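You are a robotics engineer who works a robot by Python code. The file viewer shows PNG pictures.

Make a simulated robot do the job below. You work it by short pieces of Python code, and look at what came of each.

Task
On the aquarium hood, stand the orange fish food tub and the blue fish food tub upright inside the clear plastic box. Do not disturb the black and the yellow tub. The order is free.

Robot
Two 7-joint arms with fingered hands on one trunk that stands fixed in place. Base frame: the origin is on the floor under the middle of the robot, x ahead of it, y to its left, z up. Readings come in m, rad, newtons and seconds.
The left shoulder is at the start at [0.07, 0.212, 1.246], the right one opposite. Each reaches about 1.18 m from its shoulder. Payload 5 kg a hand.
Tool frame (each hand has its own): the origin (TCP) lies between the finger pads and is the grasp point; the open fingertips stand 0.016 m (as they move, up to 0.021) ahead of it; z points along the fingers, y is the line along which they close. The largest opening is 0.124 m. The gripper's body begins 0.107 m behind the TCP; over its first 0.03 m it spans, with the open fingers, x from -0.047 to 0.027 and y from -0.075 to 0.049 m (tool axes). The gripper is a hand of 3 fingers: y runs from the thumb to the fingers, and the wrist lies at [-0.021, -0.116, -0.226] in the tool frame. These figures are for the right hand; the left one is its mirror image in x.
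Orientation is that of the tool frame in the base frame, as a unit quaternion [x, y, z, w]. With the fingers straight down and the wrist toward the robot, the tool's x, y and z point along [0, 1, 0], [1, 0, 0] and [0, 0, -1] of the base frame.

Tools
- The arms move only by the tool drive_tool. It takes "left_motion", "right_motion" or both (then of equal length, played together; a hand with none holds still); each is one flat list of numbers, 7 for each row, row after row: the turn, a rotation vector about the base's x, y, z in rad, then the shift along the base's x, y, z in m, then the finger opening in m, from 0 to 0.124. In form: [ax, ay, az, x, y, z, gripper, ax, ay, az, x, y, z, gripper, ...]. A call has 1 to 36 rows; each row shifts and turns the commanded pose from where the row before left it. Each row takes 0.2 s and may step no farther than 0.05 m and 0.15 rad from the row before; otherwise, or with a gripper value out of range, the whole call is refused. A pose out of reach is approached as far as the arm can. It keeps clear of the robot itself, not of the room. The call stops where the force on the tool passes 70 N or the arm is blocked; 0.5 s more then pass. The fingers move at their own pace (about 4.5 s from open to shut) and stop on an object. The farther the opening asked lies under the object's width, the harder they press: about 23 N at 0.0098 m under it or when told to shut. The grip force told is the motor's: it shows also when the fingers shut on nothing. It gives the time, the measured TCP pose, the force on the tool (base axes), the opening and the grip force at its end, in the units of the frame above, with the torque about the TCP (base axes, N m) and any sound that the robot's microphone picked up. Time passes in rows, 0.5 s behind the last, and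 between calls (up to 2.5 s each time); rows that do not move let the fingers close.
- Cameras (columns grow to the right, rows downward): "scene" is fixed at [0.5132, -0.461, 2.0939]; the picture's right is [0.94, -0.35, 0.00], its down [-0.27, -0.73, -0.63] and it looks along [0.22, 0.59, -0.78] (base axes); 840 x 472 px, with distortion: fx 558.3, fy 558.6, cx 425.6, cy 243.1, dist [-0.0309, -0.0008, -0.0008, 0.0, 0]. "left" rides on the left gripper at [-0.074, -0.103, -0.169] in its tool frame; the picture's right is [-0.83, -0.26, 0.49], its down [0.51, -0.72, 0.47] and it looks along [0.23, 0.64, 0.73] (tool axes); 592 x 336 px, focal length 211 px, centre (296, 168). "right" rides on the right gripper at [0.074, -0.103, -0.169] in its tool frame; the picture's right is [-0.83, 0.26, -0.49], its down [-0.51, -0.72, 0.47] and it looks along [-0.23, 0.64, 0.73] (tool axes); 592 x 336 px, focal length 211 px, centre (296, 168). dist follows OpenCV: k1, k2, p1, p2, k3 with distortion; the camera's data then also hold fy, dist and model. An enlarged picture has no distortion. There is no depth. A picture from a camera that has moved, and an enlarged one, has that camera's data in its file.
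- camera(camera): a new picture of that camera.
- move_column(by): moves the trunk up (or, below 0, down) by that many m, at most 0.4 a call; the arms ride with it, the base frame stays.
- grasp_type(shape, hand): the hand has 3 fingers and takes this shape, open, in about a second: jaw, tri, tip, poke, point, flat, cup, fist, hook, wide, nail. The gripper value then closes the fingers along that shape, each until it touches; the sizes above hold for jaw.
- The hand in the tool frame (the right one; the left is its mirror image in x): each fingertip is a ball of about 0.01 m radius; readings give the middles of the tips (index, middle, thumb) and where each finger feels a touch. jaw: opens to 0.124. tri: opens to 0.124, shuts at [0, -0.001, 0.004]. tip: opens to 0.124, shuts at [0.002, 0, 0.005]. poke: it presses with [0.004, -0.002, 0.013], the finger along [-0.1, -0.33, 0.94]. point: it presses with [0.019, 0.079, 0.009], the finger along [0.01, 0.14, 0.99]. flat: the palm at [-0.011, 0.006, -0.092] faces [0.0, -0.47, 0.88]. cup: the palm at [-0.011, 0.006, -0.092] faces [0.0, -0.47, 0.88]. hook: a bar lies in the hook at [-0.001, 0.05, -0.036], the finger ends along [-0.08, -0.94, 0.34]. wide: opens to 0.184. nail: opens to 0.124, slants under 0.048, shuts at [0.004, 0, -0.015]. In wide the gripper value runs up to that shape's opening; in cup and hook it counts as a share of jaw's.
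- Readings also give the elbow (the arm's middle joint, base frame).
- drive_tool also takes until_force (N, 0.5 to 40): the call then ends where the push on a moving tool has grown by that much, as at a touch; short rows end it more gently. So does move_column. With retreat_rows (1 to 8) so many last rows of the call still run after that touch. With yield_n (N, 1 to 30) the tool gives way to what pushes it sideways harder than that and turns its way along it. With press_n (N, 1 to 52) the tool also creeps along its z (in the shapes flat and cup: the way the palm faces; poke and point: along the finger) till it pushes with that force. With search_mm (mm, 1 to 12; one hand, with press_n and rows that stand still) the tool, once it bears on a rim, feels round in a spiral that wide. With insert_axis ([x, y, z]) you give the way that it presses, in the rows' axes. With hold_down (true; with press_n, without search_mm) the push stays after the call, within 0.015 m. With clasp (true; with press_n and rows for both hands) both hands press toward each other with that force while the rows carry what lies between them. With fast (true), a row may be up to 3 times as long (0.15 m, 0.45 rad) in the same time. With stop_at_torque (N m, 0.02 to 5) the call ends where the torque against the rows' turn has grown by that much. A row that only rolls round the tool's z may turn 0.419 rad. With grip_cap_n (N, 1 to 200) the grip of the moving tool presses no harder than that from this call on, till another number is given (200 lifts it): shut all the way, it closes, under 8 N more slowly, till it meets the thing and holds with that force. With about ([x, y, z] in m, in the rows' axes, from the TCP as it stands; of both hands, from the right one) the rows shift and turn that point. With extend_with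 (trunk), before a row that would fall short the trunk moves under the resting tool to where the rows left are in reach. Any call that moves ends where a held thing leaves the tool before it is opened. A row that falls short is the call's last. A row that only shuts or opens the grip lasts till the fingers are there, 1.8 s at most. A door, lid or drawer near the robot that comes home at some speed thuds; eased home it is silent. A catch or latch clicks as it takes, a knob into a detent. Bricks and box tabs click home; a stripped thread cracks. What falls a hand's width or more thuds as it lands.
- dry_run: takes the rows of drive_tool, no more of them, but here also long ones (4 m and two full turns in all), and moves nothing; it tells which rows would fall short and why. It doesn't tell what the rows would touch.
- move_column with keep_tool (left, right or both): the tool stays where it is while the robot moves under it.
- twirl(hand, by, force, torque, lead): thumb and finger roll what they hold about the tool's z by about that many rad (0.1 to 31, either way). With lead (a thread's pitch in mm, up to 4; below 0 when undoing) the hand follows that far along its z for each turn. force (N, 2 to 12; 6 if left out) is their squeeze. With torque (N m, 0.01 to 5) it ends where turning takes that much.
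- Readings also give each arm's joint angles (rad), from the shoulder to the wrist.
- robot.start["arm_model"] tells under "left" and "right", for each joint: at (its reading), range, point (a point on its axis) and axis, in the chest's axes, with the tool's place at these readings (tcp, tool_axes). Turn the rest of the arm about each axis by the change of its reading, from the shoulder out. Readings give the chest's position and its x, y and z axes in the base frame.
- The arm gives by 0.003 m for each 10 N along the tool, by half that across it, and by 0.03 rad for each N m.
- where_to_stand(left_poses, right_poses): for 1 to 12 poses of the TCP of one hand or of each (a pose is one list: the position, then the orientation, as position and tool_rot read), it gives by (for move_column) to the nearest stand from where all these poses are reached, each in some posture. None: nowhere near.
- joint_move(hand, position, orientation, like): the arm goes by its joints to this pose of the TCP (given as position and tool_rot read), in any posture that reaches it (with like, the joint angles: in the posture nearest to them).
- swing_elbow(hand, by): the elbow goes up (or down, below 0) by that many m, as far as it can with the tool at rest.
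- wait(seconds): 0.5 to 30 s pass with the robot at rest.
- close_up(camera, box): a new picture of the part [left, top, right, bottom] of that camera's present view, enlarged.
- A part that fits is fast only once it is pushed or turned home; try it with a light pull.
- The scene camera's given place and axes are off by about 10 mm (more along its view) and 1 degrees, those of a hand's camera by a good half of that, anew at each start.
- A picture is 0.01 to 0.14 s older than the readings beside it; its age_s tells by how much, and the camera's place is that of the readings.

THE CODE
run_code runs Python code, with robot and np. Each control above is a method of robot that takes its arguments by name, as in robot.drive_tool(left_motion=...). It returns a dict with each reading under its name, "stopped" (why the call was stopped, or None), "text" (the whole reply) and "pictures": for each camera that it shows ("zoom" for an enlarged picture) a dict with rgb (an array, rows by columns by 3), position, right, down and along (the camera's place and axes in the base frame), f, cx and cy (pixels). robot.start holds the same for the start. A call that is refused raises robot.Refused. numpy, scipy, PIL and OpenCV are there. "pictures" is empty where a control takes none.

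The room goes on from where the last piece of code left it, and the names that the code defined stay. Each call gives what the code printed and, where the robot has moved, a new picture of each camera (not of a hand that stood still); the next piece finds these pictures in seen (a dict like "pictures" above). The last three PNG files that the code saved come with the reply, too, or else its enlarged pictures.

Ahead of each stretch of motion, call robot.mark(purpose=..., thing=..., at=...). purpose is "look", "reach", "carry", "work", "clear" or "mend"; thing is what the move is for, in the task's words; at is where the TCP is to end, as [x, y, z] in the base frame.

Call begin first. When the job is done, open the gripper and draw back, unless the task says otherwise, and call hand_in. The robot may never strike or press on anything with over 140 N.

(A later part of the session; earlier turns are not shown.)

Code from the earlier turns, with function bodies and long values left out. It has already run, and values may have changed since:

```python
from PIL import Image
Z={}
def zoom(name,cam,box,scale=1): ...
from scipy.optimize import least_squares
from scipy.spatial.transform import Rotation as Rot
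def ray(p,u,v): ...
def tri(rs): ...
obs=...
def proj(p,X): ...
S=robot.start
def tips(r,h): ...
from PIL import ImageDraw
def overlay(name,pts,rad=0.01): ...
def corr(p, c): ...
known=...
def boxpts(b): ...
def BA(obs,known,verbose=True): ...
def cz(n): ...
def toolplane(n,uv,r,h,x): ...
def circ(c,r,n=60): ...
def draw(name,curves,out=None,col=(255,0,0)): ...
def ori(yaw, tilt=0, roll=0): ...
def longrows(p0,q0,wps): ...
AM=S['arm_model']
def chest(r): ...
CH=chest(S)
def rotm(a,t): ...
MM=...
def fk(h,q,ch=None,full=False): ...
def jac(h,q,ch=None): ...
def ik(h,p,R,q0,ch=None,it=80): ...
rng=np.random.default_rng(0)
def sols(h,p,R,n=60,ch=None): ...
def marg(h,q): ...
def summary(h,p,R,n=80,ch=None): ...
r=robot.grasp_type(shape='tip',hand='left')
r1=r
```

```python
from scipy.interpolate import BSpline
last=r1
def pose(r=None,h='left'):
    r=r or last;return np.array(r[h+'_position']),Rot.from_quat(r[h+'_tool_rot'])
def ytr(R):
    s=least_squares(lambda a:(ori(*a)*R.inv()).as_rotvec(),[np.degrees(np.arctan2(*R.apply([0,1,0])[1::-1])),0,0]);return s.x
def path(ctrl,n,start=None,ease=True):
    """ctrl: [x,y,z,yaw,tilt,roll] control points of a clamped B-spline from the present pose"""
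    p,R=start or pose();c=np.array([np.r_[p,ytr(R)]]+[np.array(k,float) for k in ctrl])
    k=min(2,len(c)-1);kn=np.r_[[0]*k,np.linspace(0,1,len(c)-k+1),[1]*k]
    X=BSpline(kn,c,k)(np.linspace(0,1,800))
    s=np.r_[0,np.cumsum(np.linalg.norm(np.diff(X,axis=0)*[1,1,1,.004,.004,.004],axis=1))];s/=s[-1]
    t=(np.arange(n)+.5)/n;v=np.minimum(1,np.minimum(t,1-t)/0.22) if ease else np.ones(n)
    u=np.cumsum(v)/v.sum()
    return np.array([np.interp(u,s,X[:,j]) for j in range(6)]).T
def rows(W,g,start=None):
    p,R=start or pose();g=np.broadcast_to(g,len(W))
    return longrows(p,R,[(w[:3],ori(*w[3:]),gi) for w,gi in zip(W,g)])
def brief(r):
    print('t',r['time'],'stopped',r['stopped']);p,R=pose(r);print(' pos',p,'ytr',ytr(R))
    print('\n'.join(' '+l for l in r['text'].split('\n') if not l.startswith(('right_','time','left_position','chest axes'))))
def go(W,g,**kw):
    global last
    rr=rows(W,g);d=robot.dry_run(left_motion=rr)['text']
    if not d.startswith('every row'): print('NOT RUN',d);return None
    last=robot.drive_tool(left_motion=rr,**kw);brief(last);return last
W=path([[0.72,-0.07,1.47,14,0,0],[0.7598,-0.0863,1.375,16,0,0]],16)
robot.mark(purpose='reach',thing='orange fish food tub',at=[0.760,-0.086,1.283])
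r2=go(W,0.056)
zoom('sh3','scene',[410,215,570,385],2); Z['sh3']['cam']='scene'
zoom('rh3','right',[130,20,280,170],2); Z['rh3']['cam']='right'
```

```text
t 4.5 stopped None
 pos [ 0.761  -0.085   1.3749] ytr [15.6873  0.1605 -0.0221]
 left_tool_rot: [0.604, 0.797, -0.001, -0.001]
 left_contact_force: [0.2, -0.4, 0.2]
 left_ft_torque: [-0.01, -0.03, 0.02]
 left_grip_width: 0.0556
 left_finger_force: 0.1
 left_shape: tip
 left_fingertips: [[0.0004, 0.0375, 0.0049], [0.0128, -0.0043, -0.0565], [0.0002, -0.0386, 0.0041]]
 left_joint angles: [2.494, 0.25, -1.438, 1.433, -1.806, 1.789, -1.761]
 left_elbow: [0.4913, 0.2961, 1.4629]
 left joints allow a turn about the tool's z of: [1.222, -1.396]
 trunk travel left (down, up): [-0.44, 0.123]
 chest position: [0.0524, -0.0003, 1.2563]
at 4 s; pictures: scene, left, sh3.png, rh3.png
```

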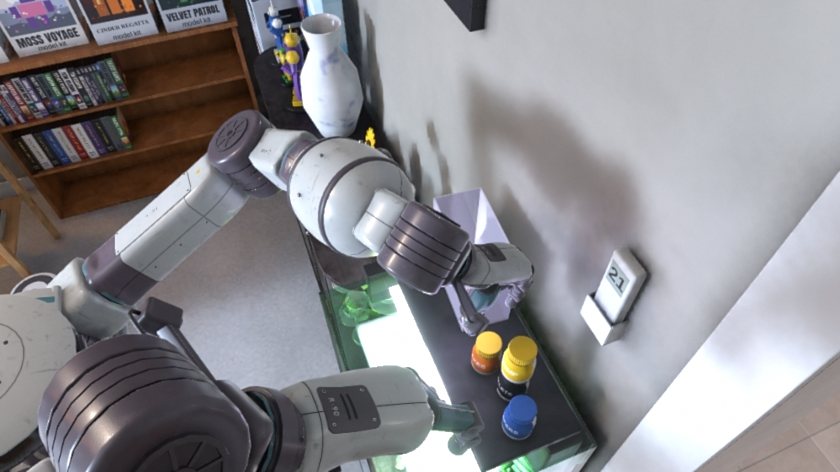

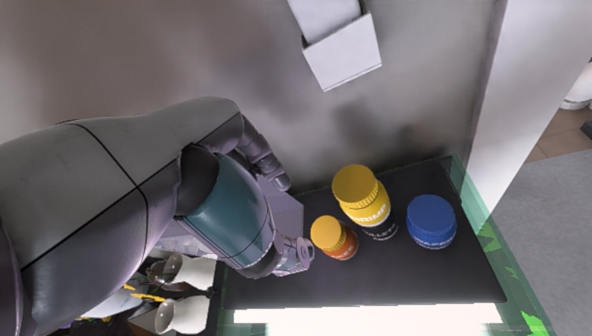

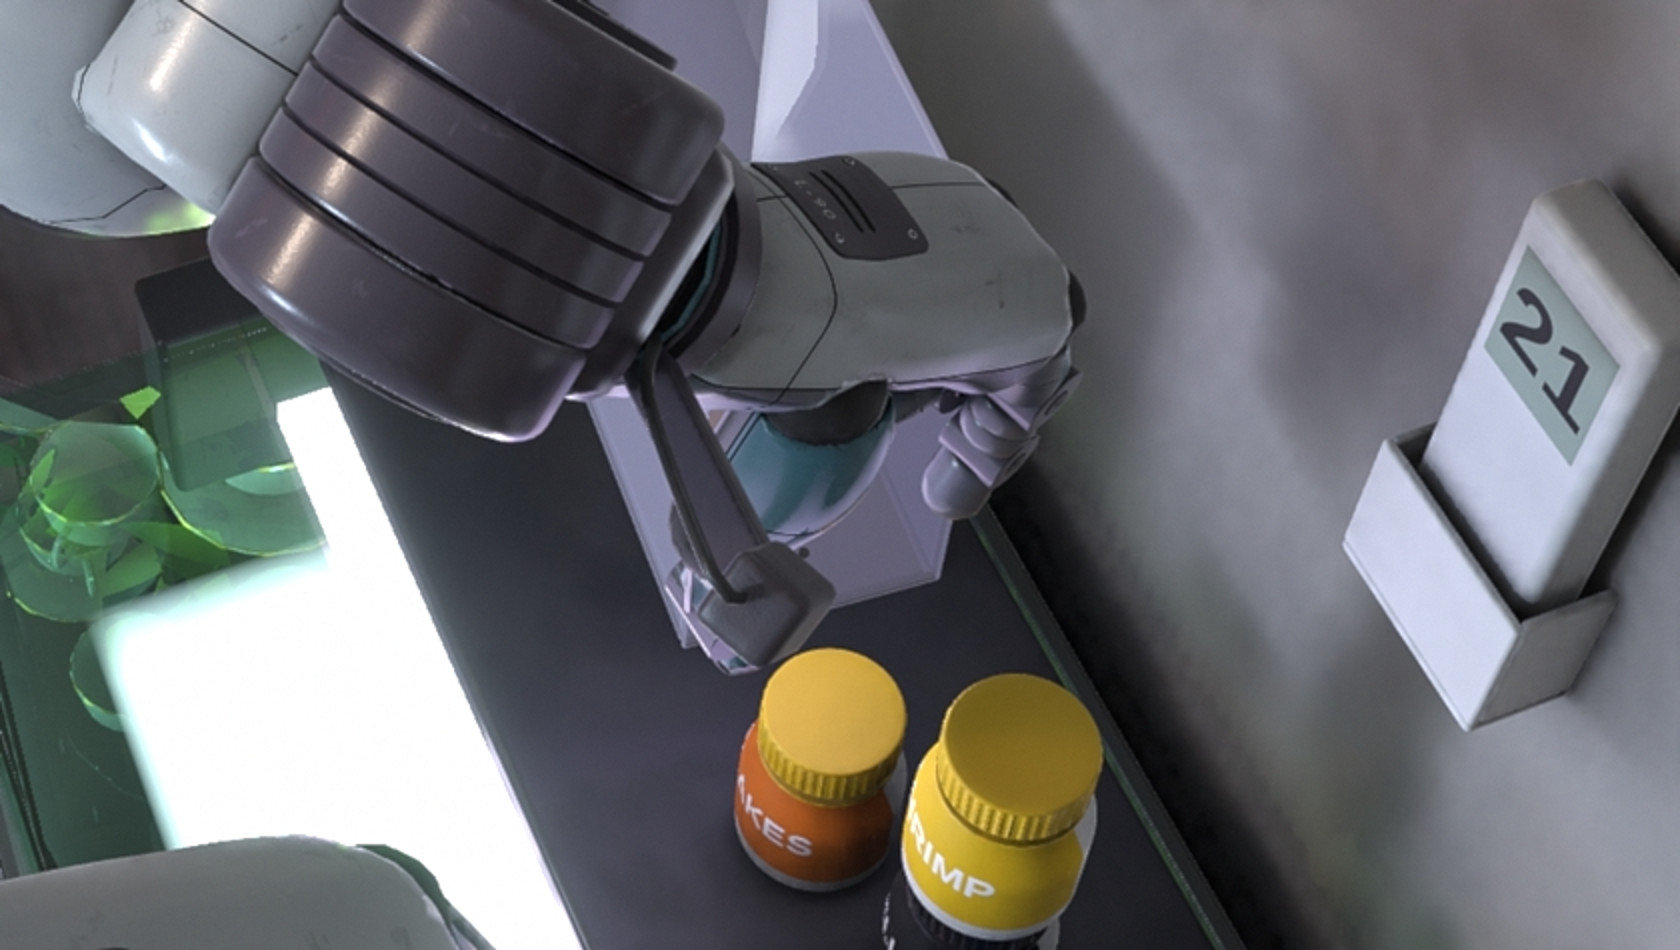

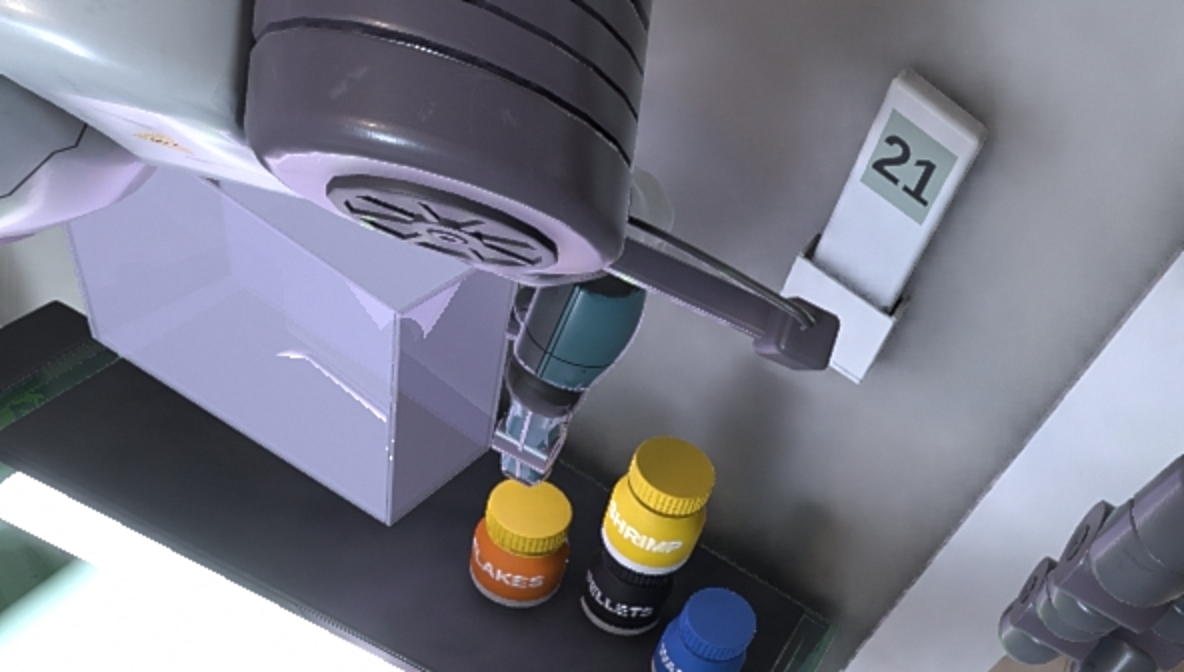

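```python
def zm(name,cam,b,s=2): zoom(name,cam,b,s); Z[name]['cam']=cam; Z[name]['r']=last
zm('lt3','left',[285,155,465,268])
zm('lf3','left',[170,95,330,290])
zm('lw3','left',[280,0,400,100])
```

```text
at 4 s; pictures: lt3.png, lf3.png, lw3.png
```

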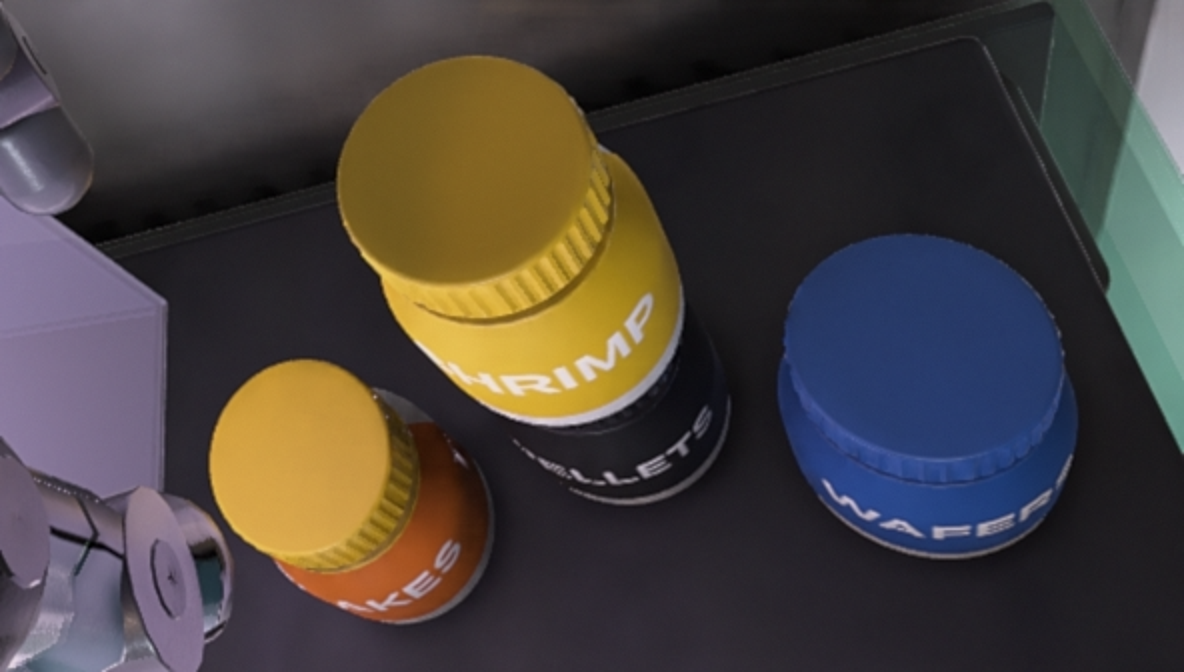

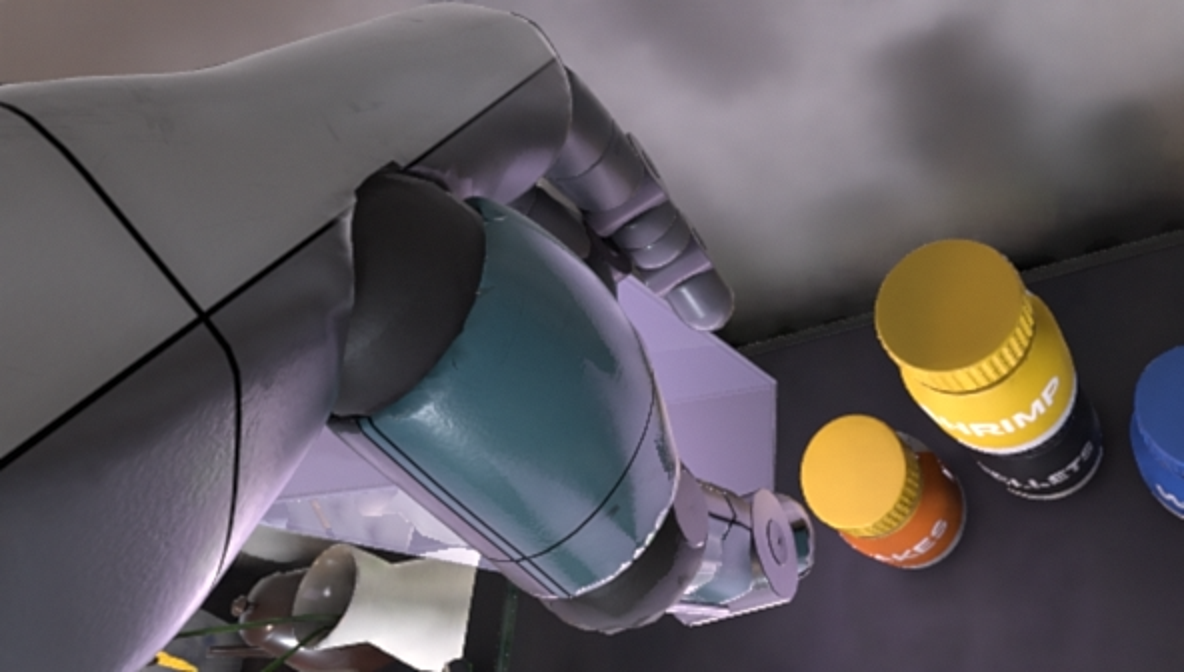

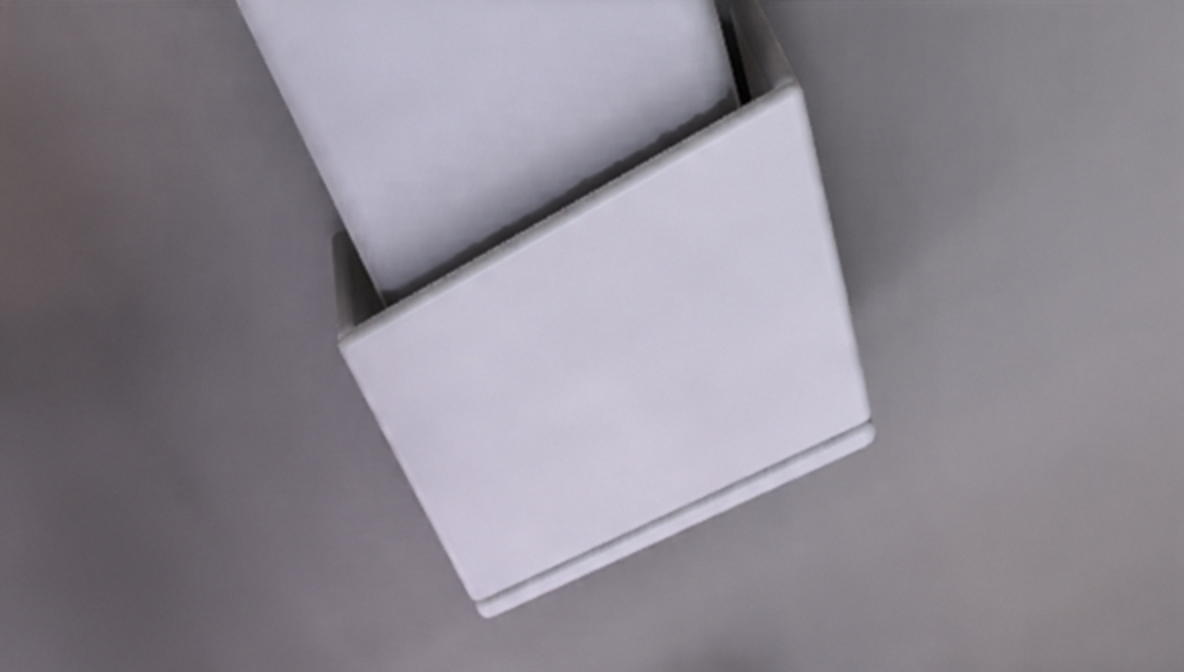

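```python
zm('sf3','scene',[450,265,540,340])
zm('rf3','right',[170,62,270,132])
```

```text
at 4 s; pictures: sf3.png, rf3.png
```

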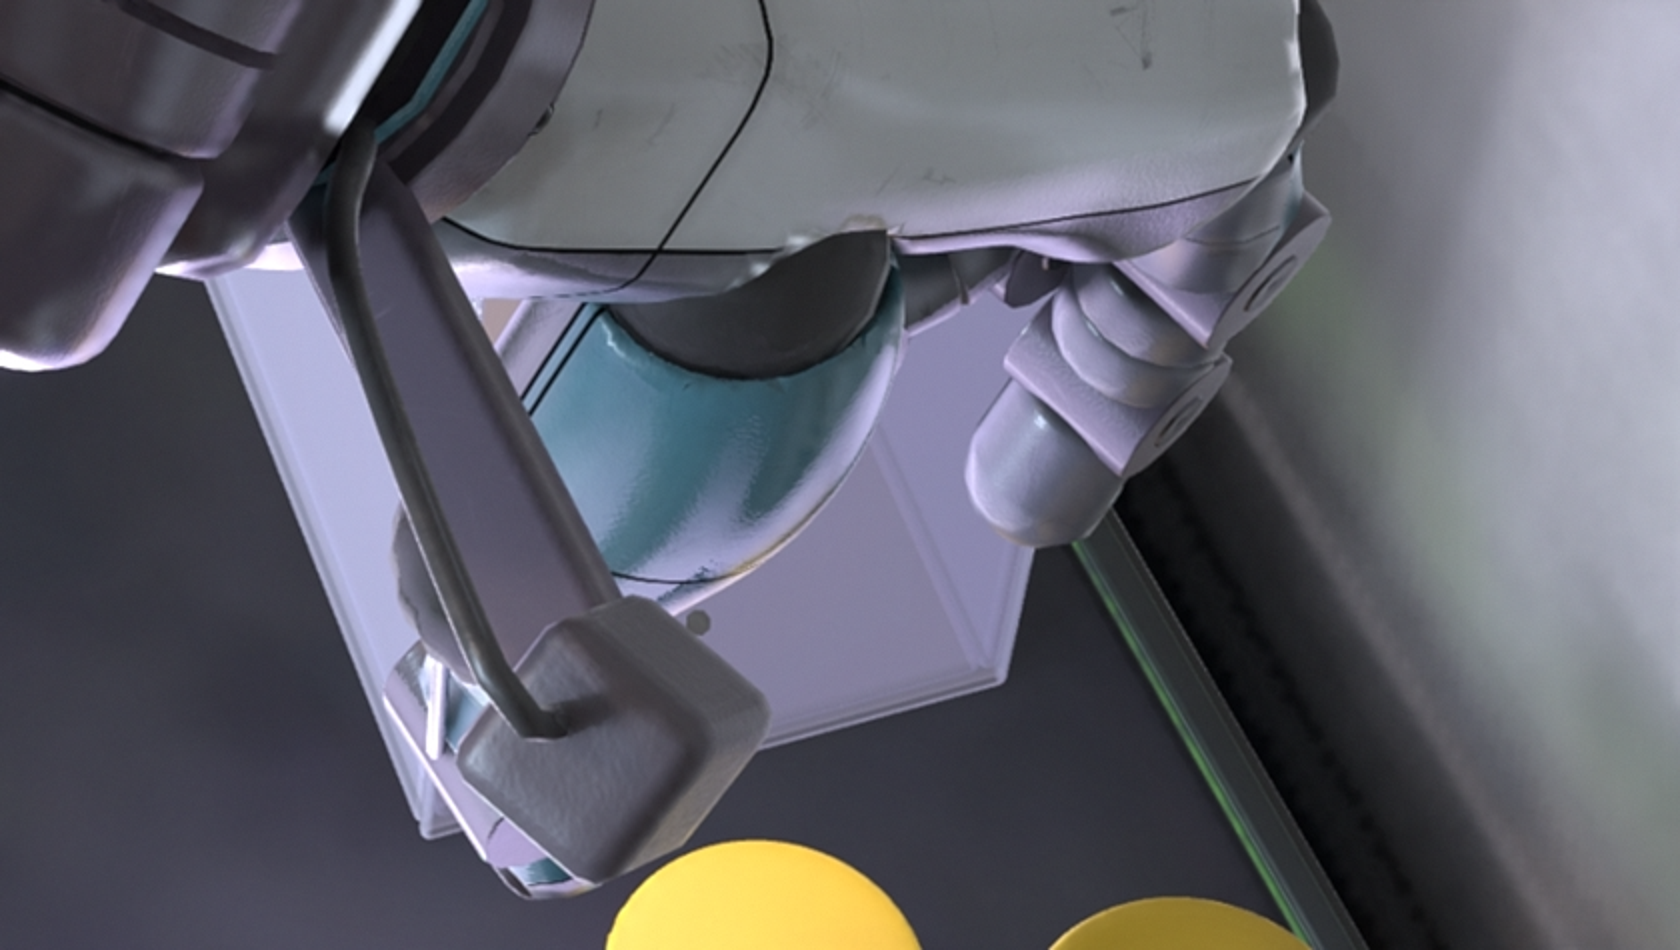

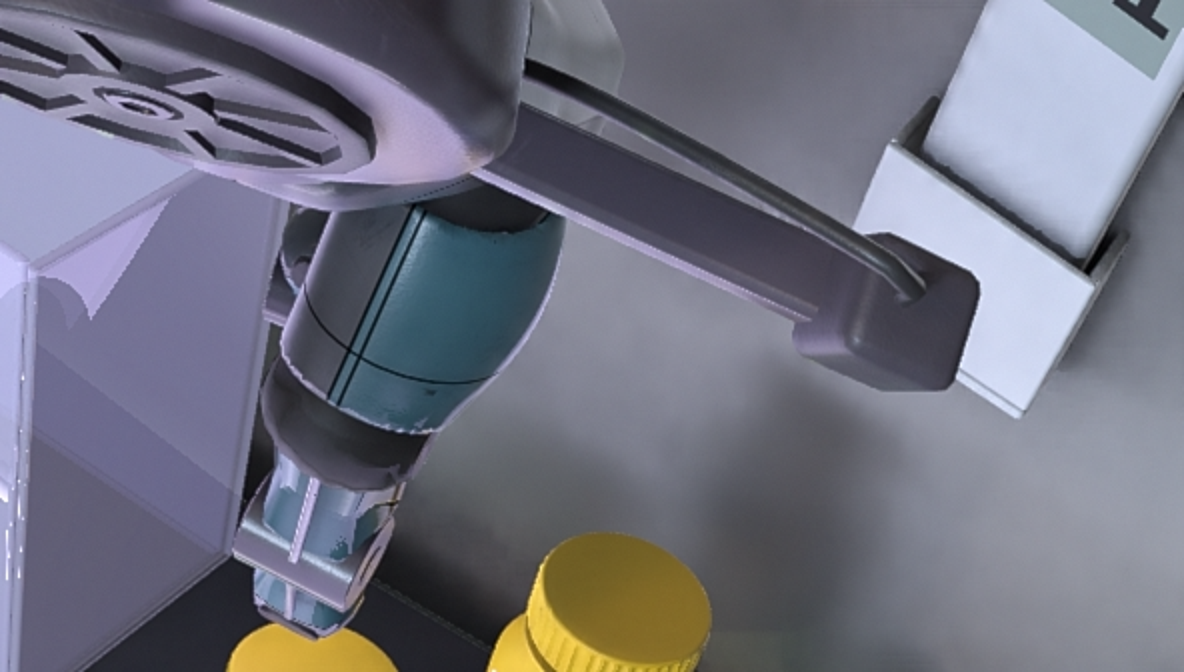

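```python
def lidcenter(n,pts,z):
    p=cz(n);Q=[]
    for uv in pts:
        o,d=ray(p,*uv);Q.append((o+d*(z-o[2])/d[2])[:2])
    Q=np.array(Q);s=least_squares(lambda c:np.linalg.norm(Q-c[:2],axis=1)-c[2],[*Q.mean(0),.02])
    print(n,s.x,np.abs(s.fun).max());return tuple(proj(p,[*s.x[:2],z])[0])
obs['or']['lt3']=lidcenter('lt3',[(305,360),(210,465),(295,557),(391,460),(240,388),(235,530)],1.285)
obs['ye']['lt3']=lidcenter('lt3',[(475,56),(338,185),(450,286),(597,155),(380,88)],1.355)
obs['bl']['lt3']=lidcenter('lt3',[(912,235),(785,335),(940,460),(1061,365),(1010,268)],1.285)
obs['hBL']['lw3']=(484,618);obs['hBR']['lw3']=(876,438);obs['hTL']['lw3']=(339,343)
obs['bBR']['lt3']=(167,301)
known+=[('sf3',tips(r2,'left')[0],(1037,476),0.001),('lt3',tips(r2,'left')[0],(44,165),0.0007)]
C,box,P=BA(obs,known)
def T(X,r=None):
    p,R=pose(r);return R.inv().apply(X-p)
for nm,o in {'tIPdisc':{'lt3':(171,579),'rf3':(372,566)},'iDIP':{'sf3':(1178,420),'lt3':(33,55)},'iPIP':{'sf3':(1272,283),'lf3':(650,162)},'cable':{'sf3':(550,725),'rf3':(912,292)},'tline':{'rf3':(355,355),'lf3':(525,560)}}.items():
    X,e=tri([ray(cz(n),*uv) for n,uv in o.items()]);print(nm,T(X),np.array(e))
for x in (-0.010,-0.013,-0.016):
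    print(x,toolplane('sf3',(1178,420),r2,'left',x),toolplane('sf3',(1272,283),r2,'left',x),toolplane('lt3',(171,579),r2,'left',x))
```

```text
lt3 [ 0.7607 -0.0897  0.0207] 8.428696347551404e-05
lt3 [ 0.7807 -0.1492  0.0209] 0.0006896741365957117
lt3 [ 0.7606 -0.2076  0.0205] 0.00012802561362578596
43.8398707258206 2.8802442576789975
{'scene': array([-0.0059,  0.0036, -0.0074, -0.0026,  0.0063,  0.0133]), 'right': array([ 0.0033, -0.0017,  0.0018,  0.0031,  0.0059,  0.0007]), 'left': array([-0.0011, -0.    ,  0.0047, -0.0091,  0.007 , -0.0016])}
box [ 0.8013  0.0712 -0.0807  0.0896  0.1786  1.2099  0.1699] [0.0006 0.0006 0.0024 0.0004 0.0004 0.0011 0.0007]
or [ 0.7626 -0.0858  1.2803] [0.0006 0.0006 0.0011]
ye [ 0.7828 -0.1462  1.3516] [0.0007 0.0005 0.001 ]
bl [ 0.7629 -0.2061  1.2792] [0.0007 0.0006 0.0012]
hBL [ 0.8714 -0.1449  1.3976] [0.0008 0.0005 0.0009]
hBR [ 0.8716 -0.2041  1.3974] [0.0009 0.0005 0.001 ]
hTL [ 0.8714 -0.1449  1.4472] [0.0008 0.0005 0.0008]
dTL [ 0.8773 -0.1568  1.5395] [0.0011 0.0007 0.0011]
dTR [ 0.8777 -0.1926  1.5395] [0.0011 0.0007 0.0011]
dBR [ 0.8773 -0.1928  1.4996] [0.0011 0.0007 0.0012]
hTRw [ 0.9008 -0.2038  1.4452] [0.0012 0.0007 0.0014]
fr [0.8741 0.2832 1.6098] [0.0012 0.0013 0.0011]
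frw [0.8999 0.2842 1.6087] [0.0013 0.0013 0.0011]
knob [0.7147 0.1971 1.2083] [0.0018 0.0034 0.0046]
tIPdisc [-0.0125 -0.0503 -0.0191] [0.0002 0.0002]
iDIP [-0.0115  0.0468 -0.0093] [0.0001 0.0001]
iPIP [-0.0172  0.0505 -0.0418] [0.0001 0.0001]
cable [-0.0779 -0.1234 -0.199 ] [0.0001 0.0001]
tline [-0.0026 -0.0599 -0.0847] [0.0002 0.0002]
-0.01 [-0.01    0.049  -0.0053] [-0.01    0.061  -0.0241] [-0.01   -0.0482 -0.0136]
-0.013 [-0.013   0.0448 -0.0128] [-0.013   0.0566 -0.0313] [-0.013  -0.0507 -0.0207]
-0.016 [-0.016   0.0406 -0.0203] [-0.016   0.0523 -0.0386] [-0.016  -0.0532 -0.0277]
at 4 s; pictures: none, as the robot has not moved
```

```python
def fib(n):
    i=np.arange(n)+.5;z=1-2*i/n;a=np.pi*(1+5**.5)*i;s=np.sqrt(1-z*z);return np.c_[s*np.cos(a),s*np.sin(a),z]
SP=fib(70)
def sph(c,r): return np.array(c)+r*SP
def cap(a,b,ra,rb,n=4): return np.vstack([sph(np.array(a)*(1-t)+np.array(b)*t,ra*(1-t)+rb*t) for t in np.linspace(0,1,n)])
def cyl(c,ax,r,hw,n=16,m=5):
    ax=np.array(ax,float);ax/=np.linalg.norm(ax);u=np.cross(ax,[0.01,0.3,1]);u/=np.linalg.norm(u);v=np.cross(ax,u)
    a=np.linspace(0,2*np.pi,n,endpoint=False)
    return np.vstack([np.array(c)+t*ax+r*(np.outer(np.cos(a),u)+np.outer(np.sin(a),v)) for t in np.linspace(-hw,hw,m)])
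def hand(g):
    d=(g-0.0556)/2;H={}
    it=[0.0004,0.0375+d,0.0049];idip=[-0.002,0.0465+.8*d,-0.0105];ipip=[-0.0065,0.0505+.5*d,-0.0418];imcp=[-0.013,0.037,-0.091]
    H['index']=np.vstack([cap(it,idip,.0102,.0098),cyl(idip,[1,0,-.14],.0095,.0095),cap(idip,ipip,.009,.0098),cyl(ipip,[1,0,-.14],.011,.0107),cap(ipip,imcp,.0105,.013)])
    tt=[0.0002,-0.0386-d,0.0041];tip_=[-0.0003,-0.0495-.8*d,-0.019];tm=[-0.002,-0.051-.35*d,-0.059];tc=[-0.012,-0.034,-0.108]
    H['thumb']=np.vstack([cap(tt,tip_,.0112,.011),cyl(tip_,[1,0,0],.0125,.0122),cap(tip_,tm,.0115,.013),cap(tm,tc,.0155,.019,5)])
    mm=[0.0155,0.041,-0.089];mp=[0.015,0.04,-0.036];md=[0.014,0.007,-0.038];mt=[0.0128,-0.0043,-0.0565]
    H['middle']=np.vstack([cap(mm,mp,.013,.011),cyl(mp,[1,0,0],.011,.011),cap(mp,md,.01,.01),cyl(md,[1,0,0],.0095,.01),cap(md,mt,.01,.01,3)])
    al=np.array([0,.88,.47]);nn=np.array([0,-.47,.88]);o=np.array([0,0.006,-0.092])
    H['palm']=np.array([o+[x,0,0]+a*al+n*nn for x in (-0.027,-0.01,0.005,0.02,0.037) for a in np.linspace(-.081,.03,16) for n in (0,-.01,-.02,-.031)])
    fa=np.array([0,.6026,.798]);f0=np.array([0.0213,-0.083,-0.1815])
    H['heel']=np.vstack([cyl(f0+fa*0.035,fa,0.03,0.012,24),cyl(f0+fa*0.008,fa,0.036,0.013,24)])
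    cr=np.array([-0.83,-0.26,0.49]);cd=np.array([0.51,-0.72,0.47]);ca=np.array([0.23,0.64,0.73]);c0=np.array([-0.074,-0.103,-0.169])
    H['cam']=np.array([c0+a*cr+b*cd+c*ca for a in (-.0135,0,.0135) for b in (-.0135,0,.0135) for c in (-0.003,-0.016,-0.03)])
    return H
def drawhand(n,r,g):
    p=cz(n); im=Image.fromarray(p['rgb']).resize((p['rgb'].shape[1]*p['scale'],p['rgb'].shape[0]*p['scale']),Image.BICUBIC);d=ImageDraw.Draw(im)
    pp,R=pose(r)
    for (k,X),c in zip(hand(g).items(),['red','lime','cyan','yellow','magenta','orange']):
        for u,v in proj(p,pp+R.apply(X)): d.ellipse([u-1.5,v-1.5,u+1.5,v+1.5],fill=c)
    im.save(n+'.png')
for n in ('sf3','rf3','lf3'): drawhand(n,r2,0.0556)
```

```text
at 4 s; pictures: sf3.png, rf3.png, lf3.png
```

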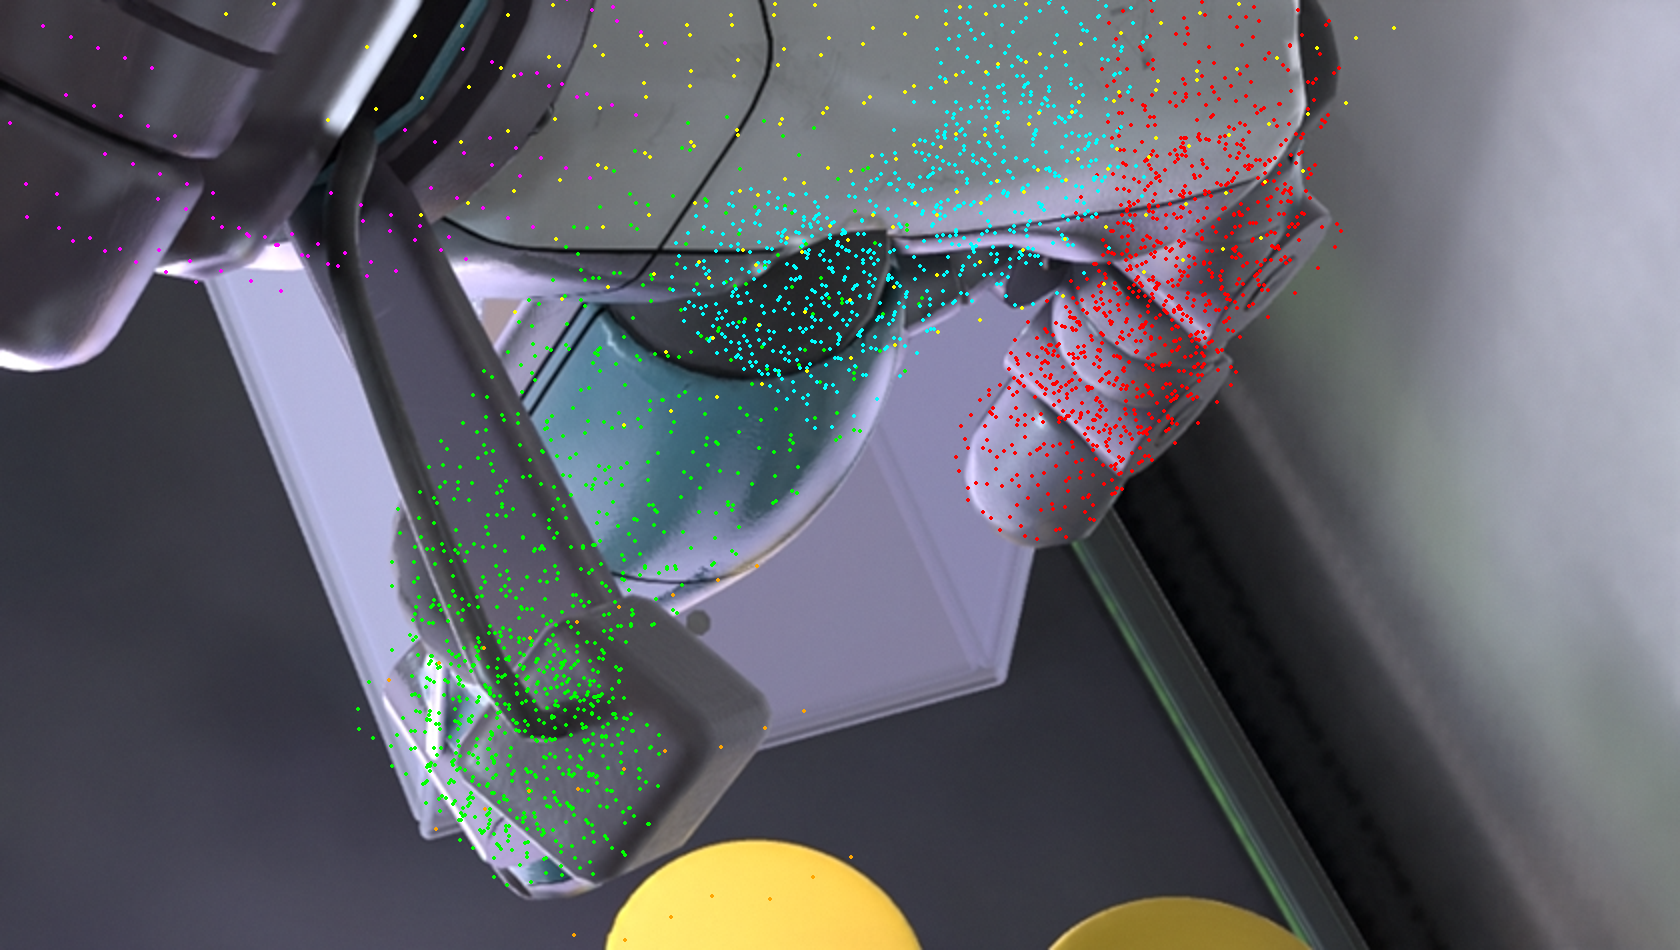

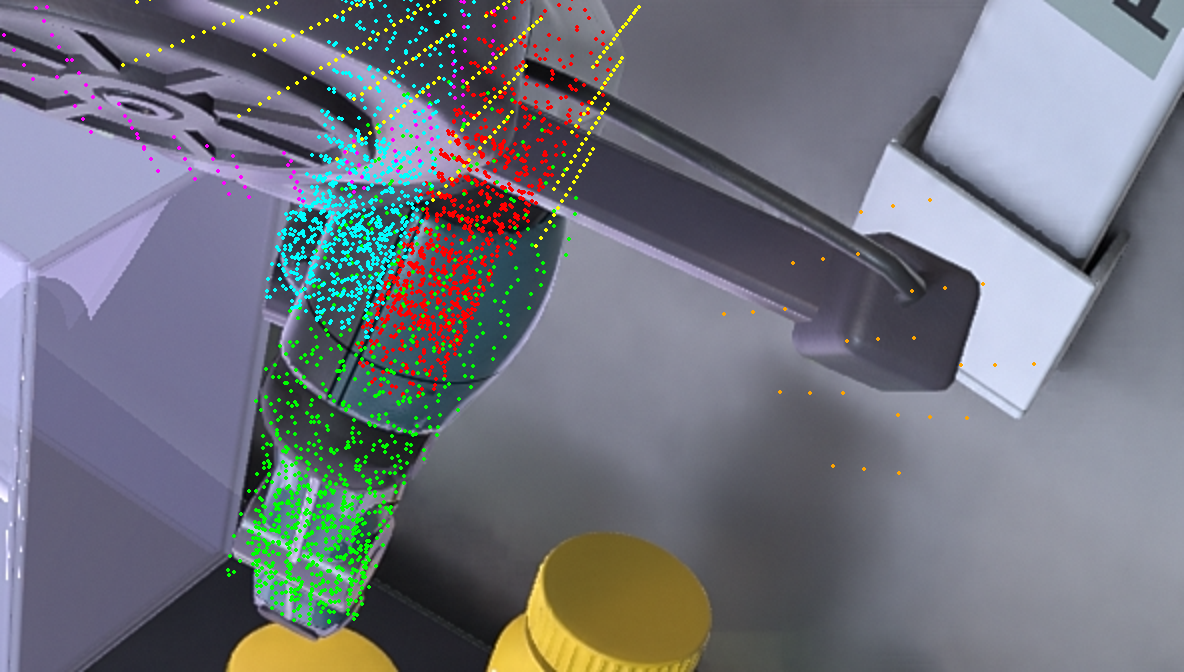

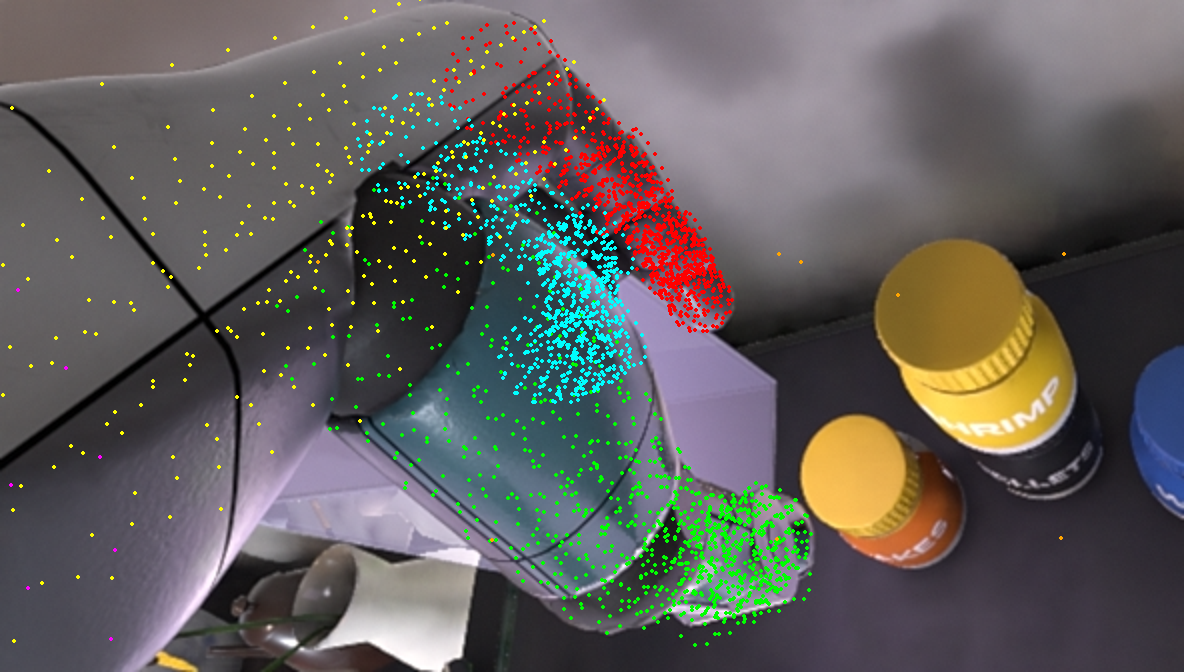

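```python
from scipy.optimize import minimize
_hand=hand
def hand2(g):
    H=_hand(g)
    H['thumb']=np.vstack([H['thumb'],sph([-0.009,-0.041,-0.086],0.02)])
    cr=np.array([-0.83,-0.26,0.49]);cd=np.array([0.51,-0.72,0.47]);ca=np.array([0.23,0.64,0.73]);c0=np.array([-0.074,-0.103,-0.169])
    H['cam']=np.array([c0+a*cr+b*cd+c*ca for a in (-.01,.01) for b in (-.01,.01) for c in (-0.008,-0.03)])
    return H
A_,B_=box[3]/2-0.003,box[4]/2-0.003;ZF=box[5]+0.003;ZR=box[5]+box[6];BY=np.degrees(box[2])
RB=Rot.from_euler('z',box[2]);RBm=RB.as_matrix()
def b2w(u,v,z): return np.array([box[0],box[1],0])+RB.apply([u,v,z])
def w2b(X): return (X-np.array([box[0],box[1],0]))@RBm
def d_walls(X):
    Q=w2b(X);dz=np.maximum(Q[:,2]-ZR,0);o=[]
    for d in (A_-Q[:,0],A_+Q[:,0],B_-Q[:,1],B_+Q[:,1]):
        o.append(np.where(dz>0,np.hypot(np.maximum(d,0),dz),np.maximum(d,Q[:,2]-ZR)).min())
    return o  # back, front, left, right
def d_cyl(X,c,r,zt):
    dr=np.hypot(X[:,0]-c[0],X[:,1]-c[1])-r;dz=X[:,2]-zt
    return np.where((dr>0)|(dz>0),np.hypot(np.maximum(dr,0),np.maximum(dz,0)),np.maximum(dr,dz)).min()
def d_tub(X,c,zt): return min(d_cyl(X,c,0.0215,zt),d_cyl(X,c,0.025,zt-0.02))
HH=hand2(0.050);HP=np.vstack([HH[k] for k in HH if k!='cam'])
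GC=np.array([0,0,0.0045])
def place(a):
    u,v,dy,t,ro=a;R=ori(90+BY+dy,t,ro)
    g=b2w(u/1e3,v/1e3,ZF+0.070-0.0055-0.0003*abs(t))
    return g-R.apply(GC),R,g
def margins(x):
    p1,R1,g1=place(x[:5]);p2,R2,g2=place(x[5:10])
    X1=p1+R1.apply(HP);X2=p2+R2.apply(HP)
    m=d_walls(X1)+d_walls(X2)+[A_-0.025-abs(x[0])/1e3,A_-0.025-abs(x[5])/1e3,np.linalg.norm((g1-g2)[:2])-0.05,d_tub(X2,g1,ZF+0.07),
       0.895-(p1+R1.apply(HH['cam']))[:,0].max(),0.895-(p2+R2.apply(HH['cam']))[:,0].max()]
    return np.array(m)*1e3
for tmax in (0.1,8,12):
  for order in (1,-1):
    for side in (1,-1):
        x0=np.array([side*10,order*28,0,-order*tmax*.7,0,-side*10,-order*25,side*order*5,0,0,0.])
        bd=[(-20,20),(-60,60),(-25,25),(-tmax,tmax),(-12,12)]*2+[(-50,50)]
        s=minimize(lambda x:-x[10],x0,constraints={'type':'ineq','fun':lambda x:margins(x)-x[10]},bounds=bd,method='SLSQP',options={'maxiter':40,'eps':1e-2})
        print(tmax,order,side,np.round(s.x,1),np.round(margins(s.x),1))
```

```text
0.1 1 1 [ 17.7  27.   -2.4  -0.1   4.5 -11.9 -16.    1.9  -0.1  -4.9  -1. ] [ 2.2 13.9 -1.  44.2 13.2 -1.  41.7  5.3 -1.   4.9  2.2 -1.  10.1  2.1]
0.1 1 -1 [-13.4  25.9 -15.9  -0.1  -7.9  13.4 -20.3 -13.2   0.1   6.8   3.4] [ 3.4  3.4  3.4 45.7  3.4  3.4 45.9  3.4  3.4  3.4  3.4  5.  34.  49.5]
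0.1 -1 1 [ 13.4 -20.3 -13.2   0.1   6.8 -13.4  25.9 -15.9  -0.1  -7.9   3.4] [ 3.4  3.4 45.9  3.4  3.4  3.4  3.4 45.7  3.4  3.4  3.4  5.5 49.5 34. ]
0.1 -1 -1 [-15.6 -20.   -0.4   0.1  -8.   15.6  20.5   3.5   0.1   4.8   1.1] [12.4  1.1 46.2  1.1  2.6  9.3  5.  37.   1.1  1.2  1.1  1.1  1.1  1.3]
8 1 1 [ 15.9  32.3  -1.1  -8.    3.8 -15.9 -11.9   1.3  -8.   -8.1   0.9] [ 3.1 12.8  0.9 24.8 11.   0.9 44.3  0.9  0.9  0.9  4.5  0.9  7.7  0.9]
8 1 -1 [-12.4  31.6 -14.6  -8.   -9.7  12.4 -23.7 -11.    4.7   6.6   4.4] [ 4.4  4.4  4.4 27.4  4.4  4.4 44.7  4.4  4.4  4.4 10.6  4.4 35.1 42.4]
8 -1 1 [ 12.3 -25.8  -0.8   8.    3.4 -12.3  24.7 -15.5  -0.4  -7.    4.5] [ 6.5 10.8 45.5  4.5  4.5  4.5  4.5 44.6  4.5  4.5  6.2  4.5 10.8 34.9]
8 -1 -1 [-14.5 -27.5  -2.5   8.   -7.3  14.5  20.    6.5   4.1   6.2   2.3] [12.8  2.3 47.3  2.3  4.6  2.3  2.3 44.3  2.3  2.3  5.7  2.3  2.3  2.3]
12 1 1 [ 15.9  35.7  -3.3 -12.    3.5 -15.9 -13.7   1.   -6.2  -8.1   0.8] [ 3.5  9.6  0.8 15.8 11.2  0.8 44.7  0.8  0.8  0.8  8.8  0.8 13.4  0.8]
12 1 -1 [-12.3  32.5  -5.  -12.  -11.3  12.3 -23.6 -10.9   4.6   6.5   4.4] [ 4.4 10.2  4.4 14.7  4.4  4.4 44.7  4.4  4.4  4.4 11.3  4.4  6.  42.3]
12 -1 1 [ 12.1 -27.8  -0.   12.    4.8 -12.1  24.2 -15.5  -0.1  -6.7   4.7] [ 8.9  7.9 41.8  4.7  4.7  4.7  4.7 44.5  4.7  4.7  7.4  4.7 14.1 35.1]
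12 -1 -1 [-14.4 -29.3  -3.3  12.   -6.9  14.4  19.6   6.4   4.5   6.    2.4] [13.1  2.4 43.   2.4  4.8  2.4  2.4 45.   2.4  2.4  6.7  2.4  2.4  2.4]
at 4 s; pictures: none, as the robot has not moved
```

```python
xa=np.array([12.3,-25.8,-7,8,5,-12.3,24.7,-15.5,0,-7]);print(np.round(margins(xa),1))
def pickpose(k,yaw,t,ro):
    R=ori(yaw,t,ro);g=np.r_[P[k][:2],box[5]+0.070-0.0055-0.0003*abs(t)];return g-R.apply(GC),R
def d_boxout(X):
    Q=w2b(X);d=np.c_[np.abs(Q[:,0])-box[3]/2,np.abs(Q[:,1])-box[4]/2,Q[:,2]-ZR]
    return np.linalg.norm(np.maximum(d,0),axis=1).min()
H56=np.vstack(list(hand2(0.056).values()))
for k,yaws,t,ro in (('or',(10,16,25),8,5),('bl',(-15,-5,5,10),0,-7)):
    for y in yaws:
        p,R=pickpose(k,y,t,ro);X=p+R.apply(H56)
        print(k,y,p,'stack',d_cyl(X,P['ye'],0.025,1.351),'box',d_boxout(X))
pg,Rg=pickpose('or',16,8,5);p1,R1,g1=place(xa[:5]);p2,R2,g2=place(xa[5:]);pb,Rb=pickpose('bl',0,0,-7)
up=lambda p,z:np.r_[p[:2],z]
print(p1,ytr(R1),p2,ytr(R2))
w=[(pg,Rg,.056),(up(pg,1.46),Rg,.04),(up(p1,1.47),R1,.04),(p1,R1,.04),(up(p1,1.43),R1,.05),(up(pb,1.40),Rb,.056),(pb,Rb,.056),(up(pb,1.44),Rb,.04),(up(p2,1.47),R2,.04),(p2,R2,.04),(up(p2,1.45),R2,.05)]
print(robot.dry_run(left_motion=longrows(*pose(),w))['text'])
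```

```text
[ 4.1  8.1 43.3  3.8  4.2  4.6  4.2 45.   4.5  4.5  6.2  4.4 27.4 34.3]
or 10 [ 0.7631 -0.0853  1.2764] stack 0.025469940636507652 box 0.010390677999809417
or 16 [ 0.7631 -0.0853  1.2764] stack 0.02820511773600413 box 0.005677875195413212
or 25 [ 0.763  -0.0852  1.2764] stack 0.024814260093526583 box 0.0
bl -15 [ 0.7628 -0.2066  1.2789] stack 0.01829047808829453 box 0.1556709887721654
bl -5 [ 0.7629 -0.2067  1.2789] stack 0.01690703802383471 box 0.16368361315359517
bl 5 [ 0.763  -0.2067  1.2789] stack 0.011779228533870985 box 0.15842924105994036
bl 10 [ 0.763  -0.2066  1.2789] stack 0.008814555174888675 box 0.15585680065383592
[0.8112 0.0452 1.2794] [78.3761  8.      5.    ] [0.7915 0.0966 1.2819] [69.8761  0.     -7.    ]
every row is in reach
left fingertips at the last pose, as now bent (base frame): [[0.803, 0.132, 1.445], [0.784, 0.094, 1.508], [0.777, 0.06, 1.446]]
at 4 s; pictures: scene
```

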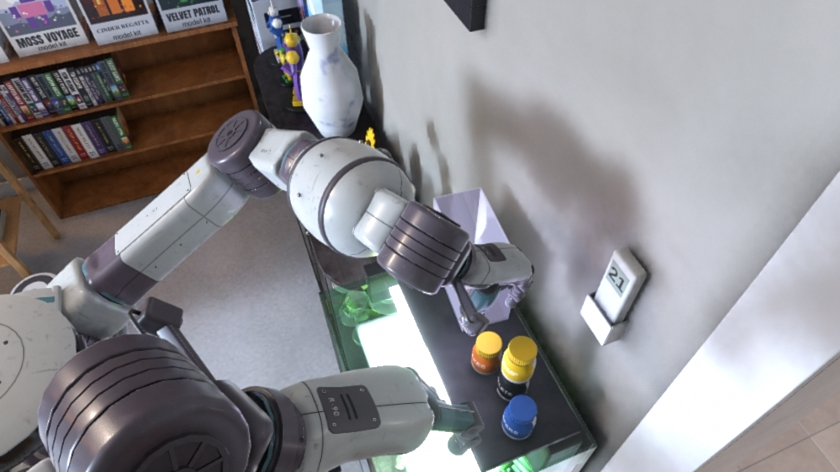

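```python
pg,Rg=pickpose('or',0,8,5)
W=path([[*pg[:2],1.325,2,8,5],[*pg,0,8,5]],10)
ms=[]
for w in W:
    X=w[:3]+ori(*w[3:]).apply(H56);ms.append([d_cyl(X,P['ye'],0.025,1.351),d_boxout(X),d_tub(X,P['or'],1.28)])
ms=np.array(ms).min(0);print(ms)
if ms[:2].min()>0.012:
    robot.mark(purpose='reach',thing='orange fish food tub',at=[float(v) for v in pg])
    r3=go(W,0.056)
    zm('lg','left',[235,135,375,290]);zm('rg','right',[160,100,250,175]);zm('sg','scene',[450,300,550,400])
    cur=[circ([*P['or'][:2],1.28],0.0215),circ([*P['or'][:2],1.267],0.0215)]
    for n in ('lg','rg','sg'): draw(n,cur)
```

```text
[0.0196 0.0195 0.0043]
t 6.9 stopped None
 pos [ 0.7624 -0.0847  1.2761] ytr [0.5134 7.8936 5.0814]
 left_tool_rot: [0.704, 0.706, -0.08, -0.017]
 left_contact_force: [0.6, 0.4, 0.4]
 left_ft_torque: [0.0, 0.02, 0.02]
 left_grip_width: 0.0556
 left_finger_force: 0.1
 left_shape: tip
 left_fingertips: [[0.0004, 0.0375, 0.0049], [0.0128, -0.0043, -0.0565], [0.0002, -0.0386, 0.0041]]
 left_joint angles: [2.318, 0.356, -1.391, 1.541, -1.758, 1.593, -1.934]
 left_elbow: [0.5118, 0.3464, 1.38]
 left joints allow a turn about the tool's z of: [0.873, -1.745]
 trunk travel left (down, up): [-0.44, 0.123]
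 chest position: [0.0523, 0.0, 1.2563]
at 7 s; pictures: scene, left, lg.png, rg.png, sg.png
```

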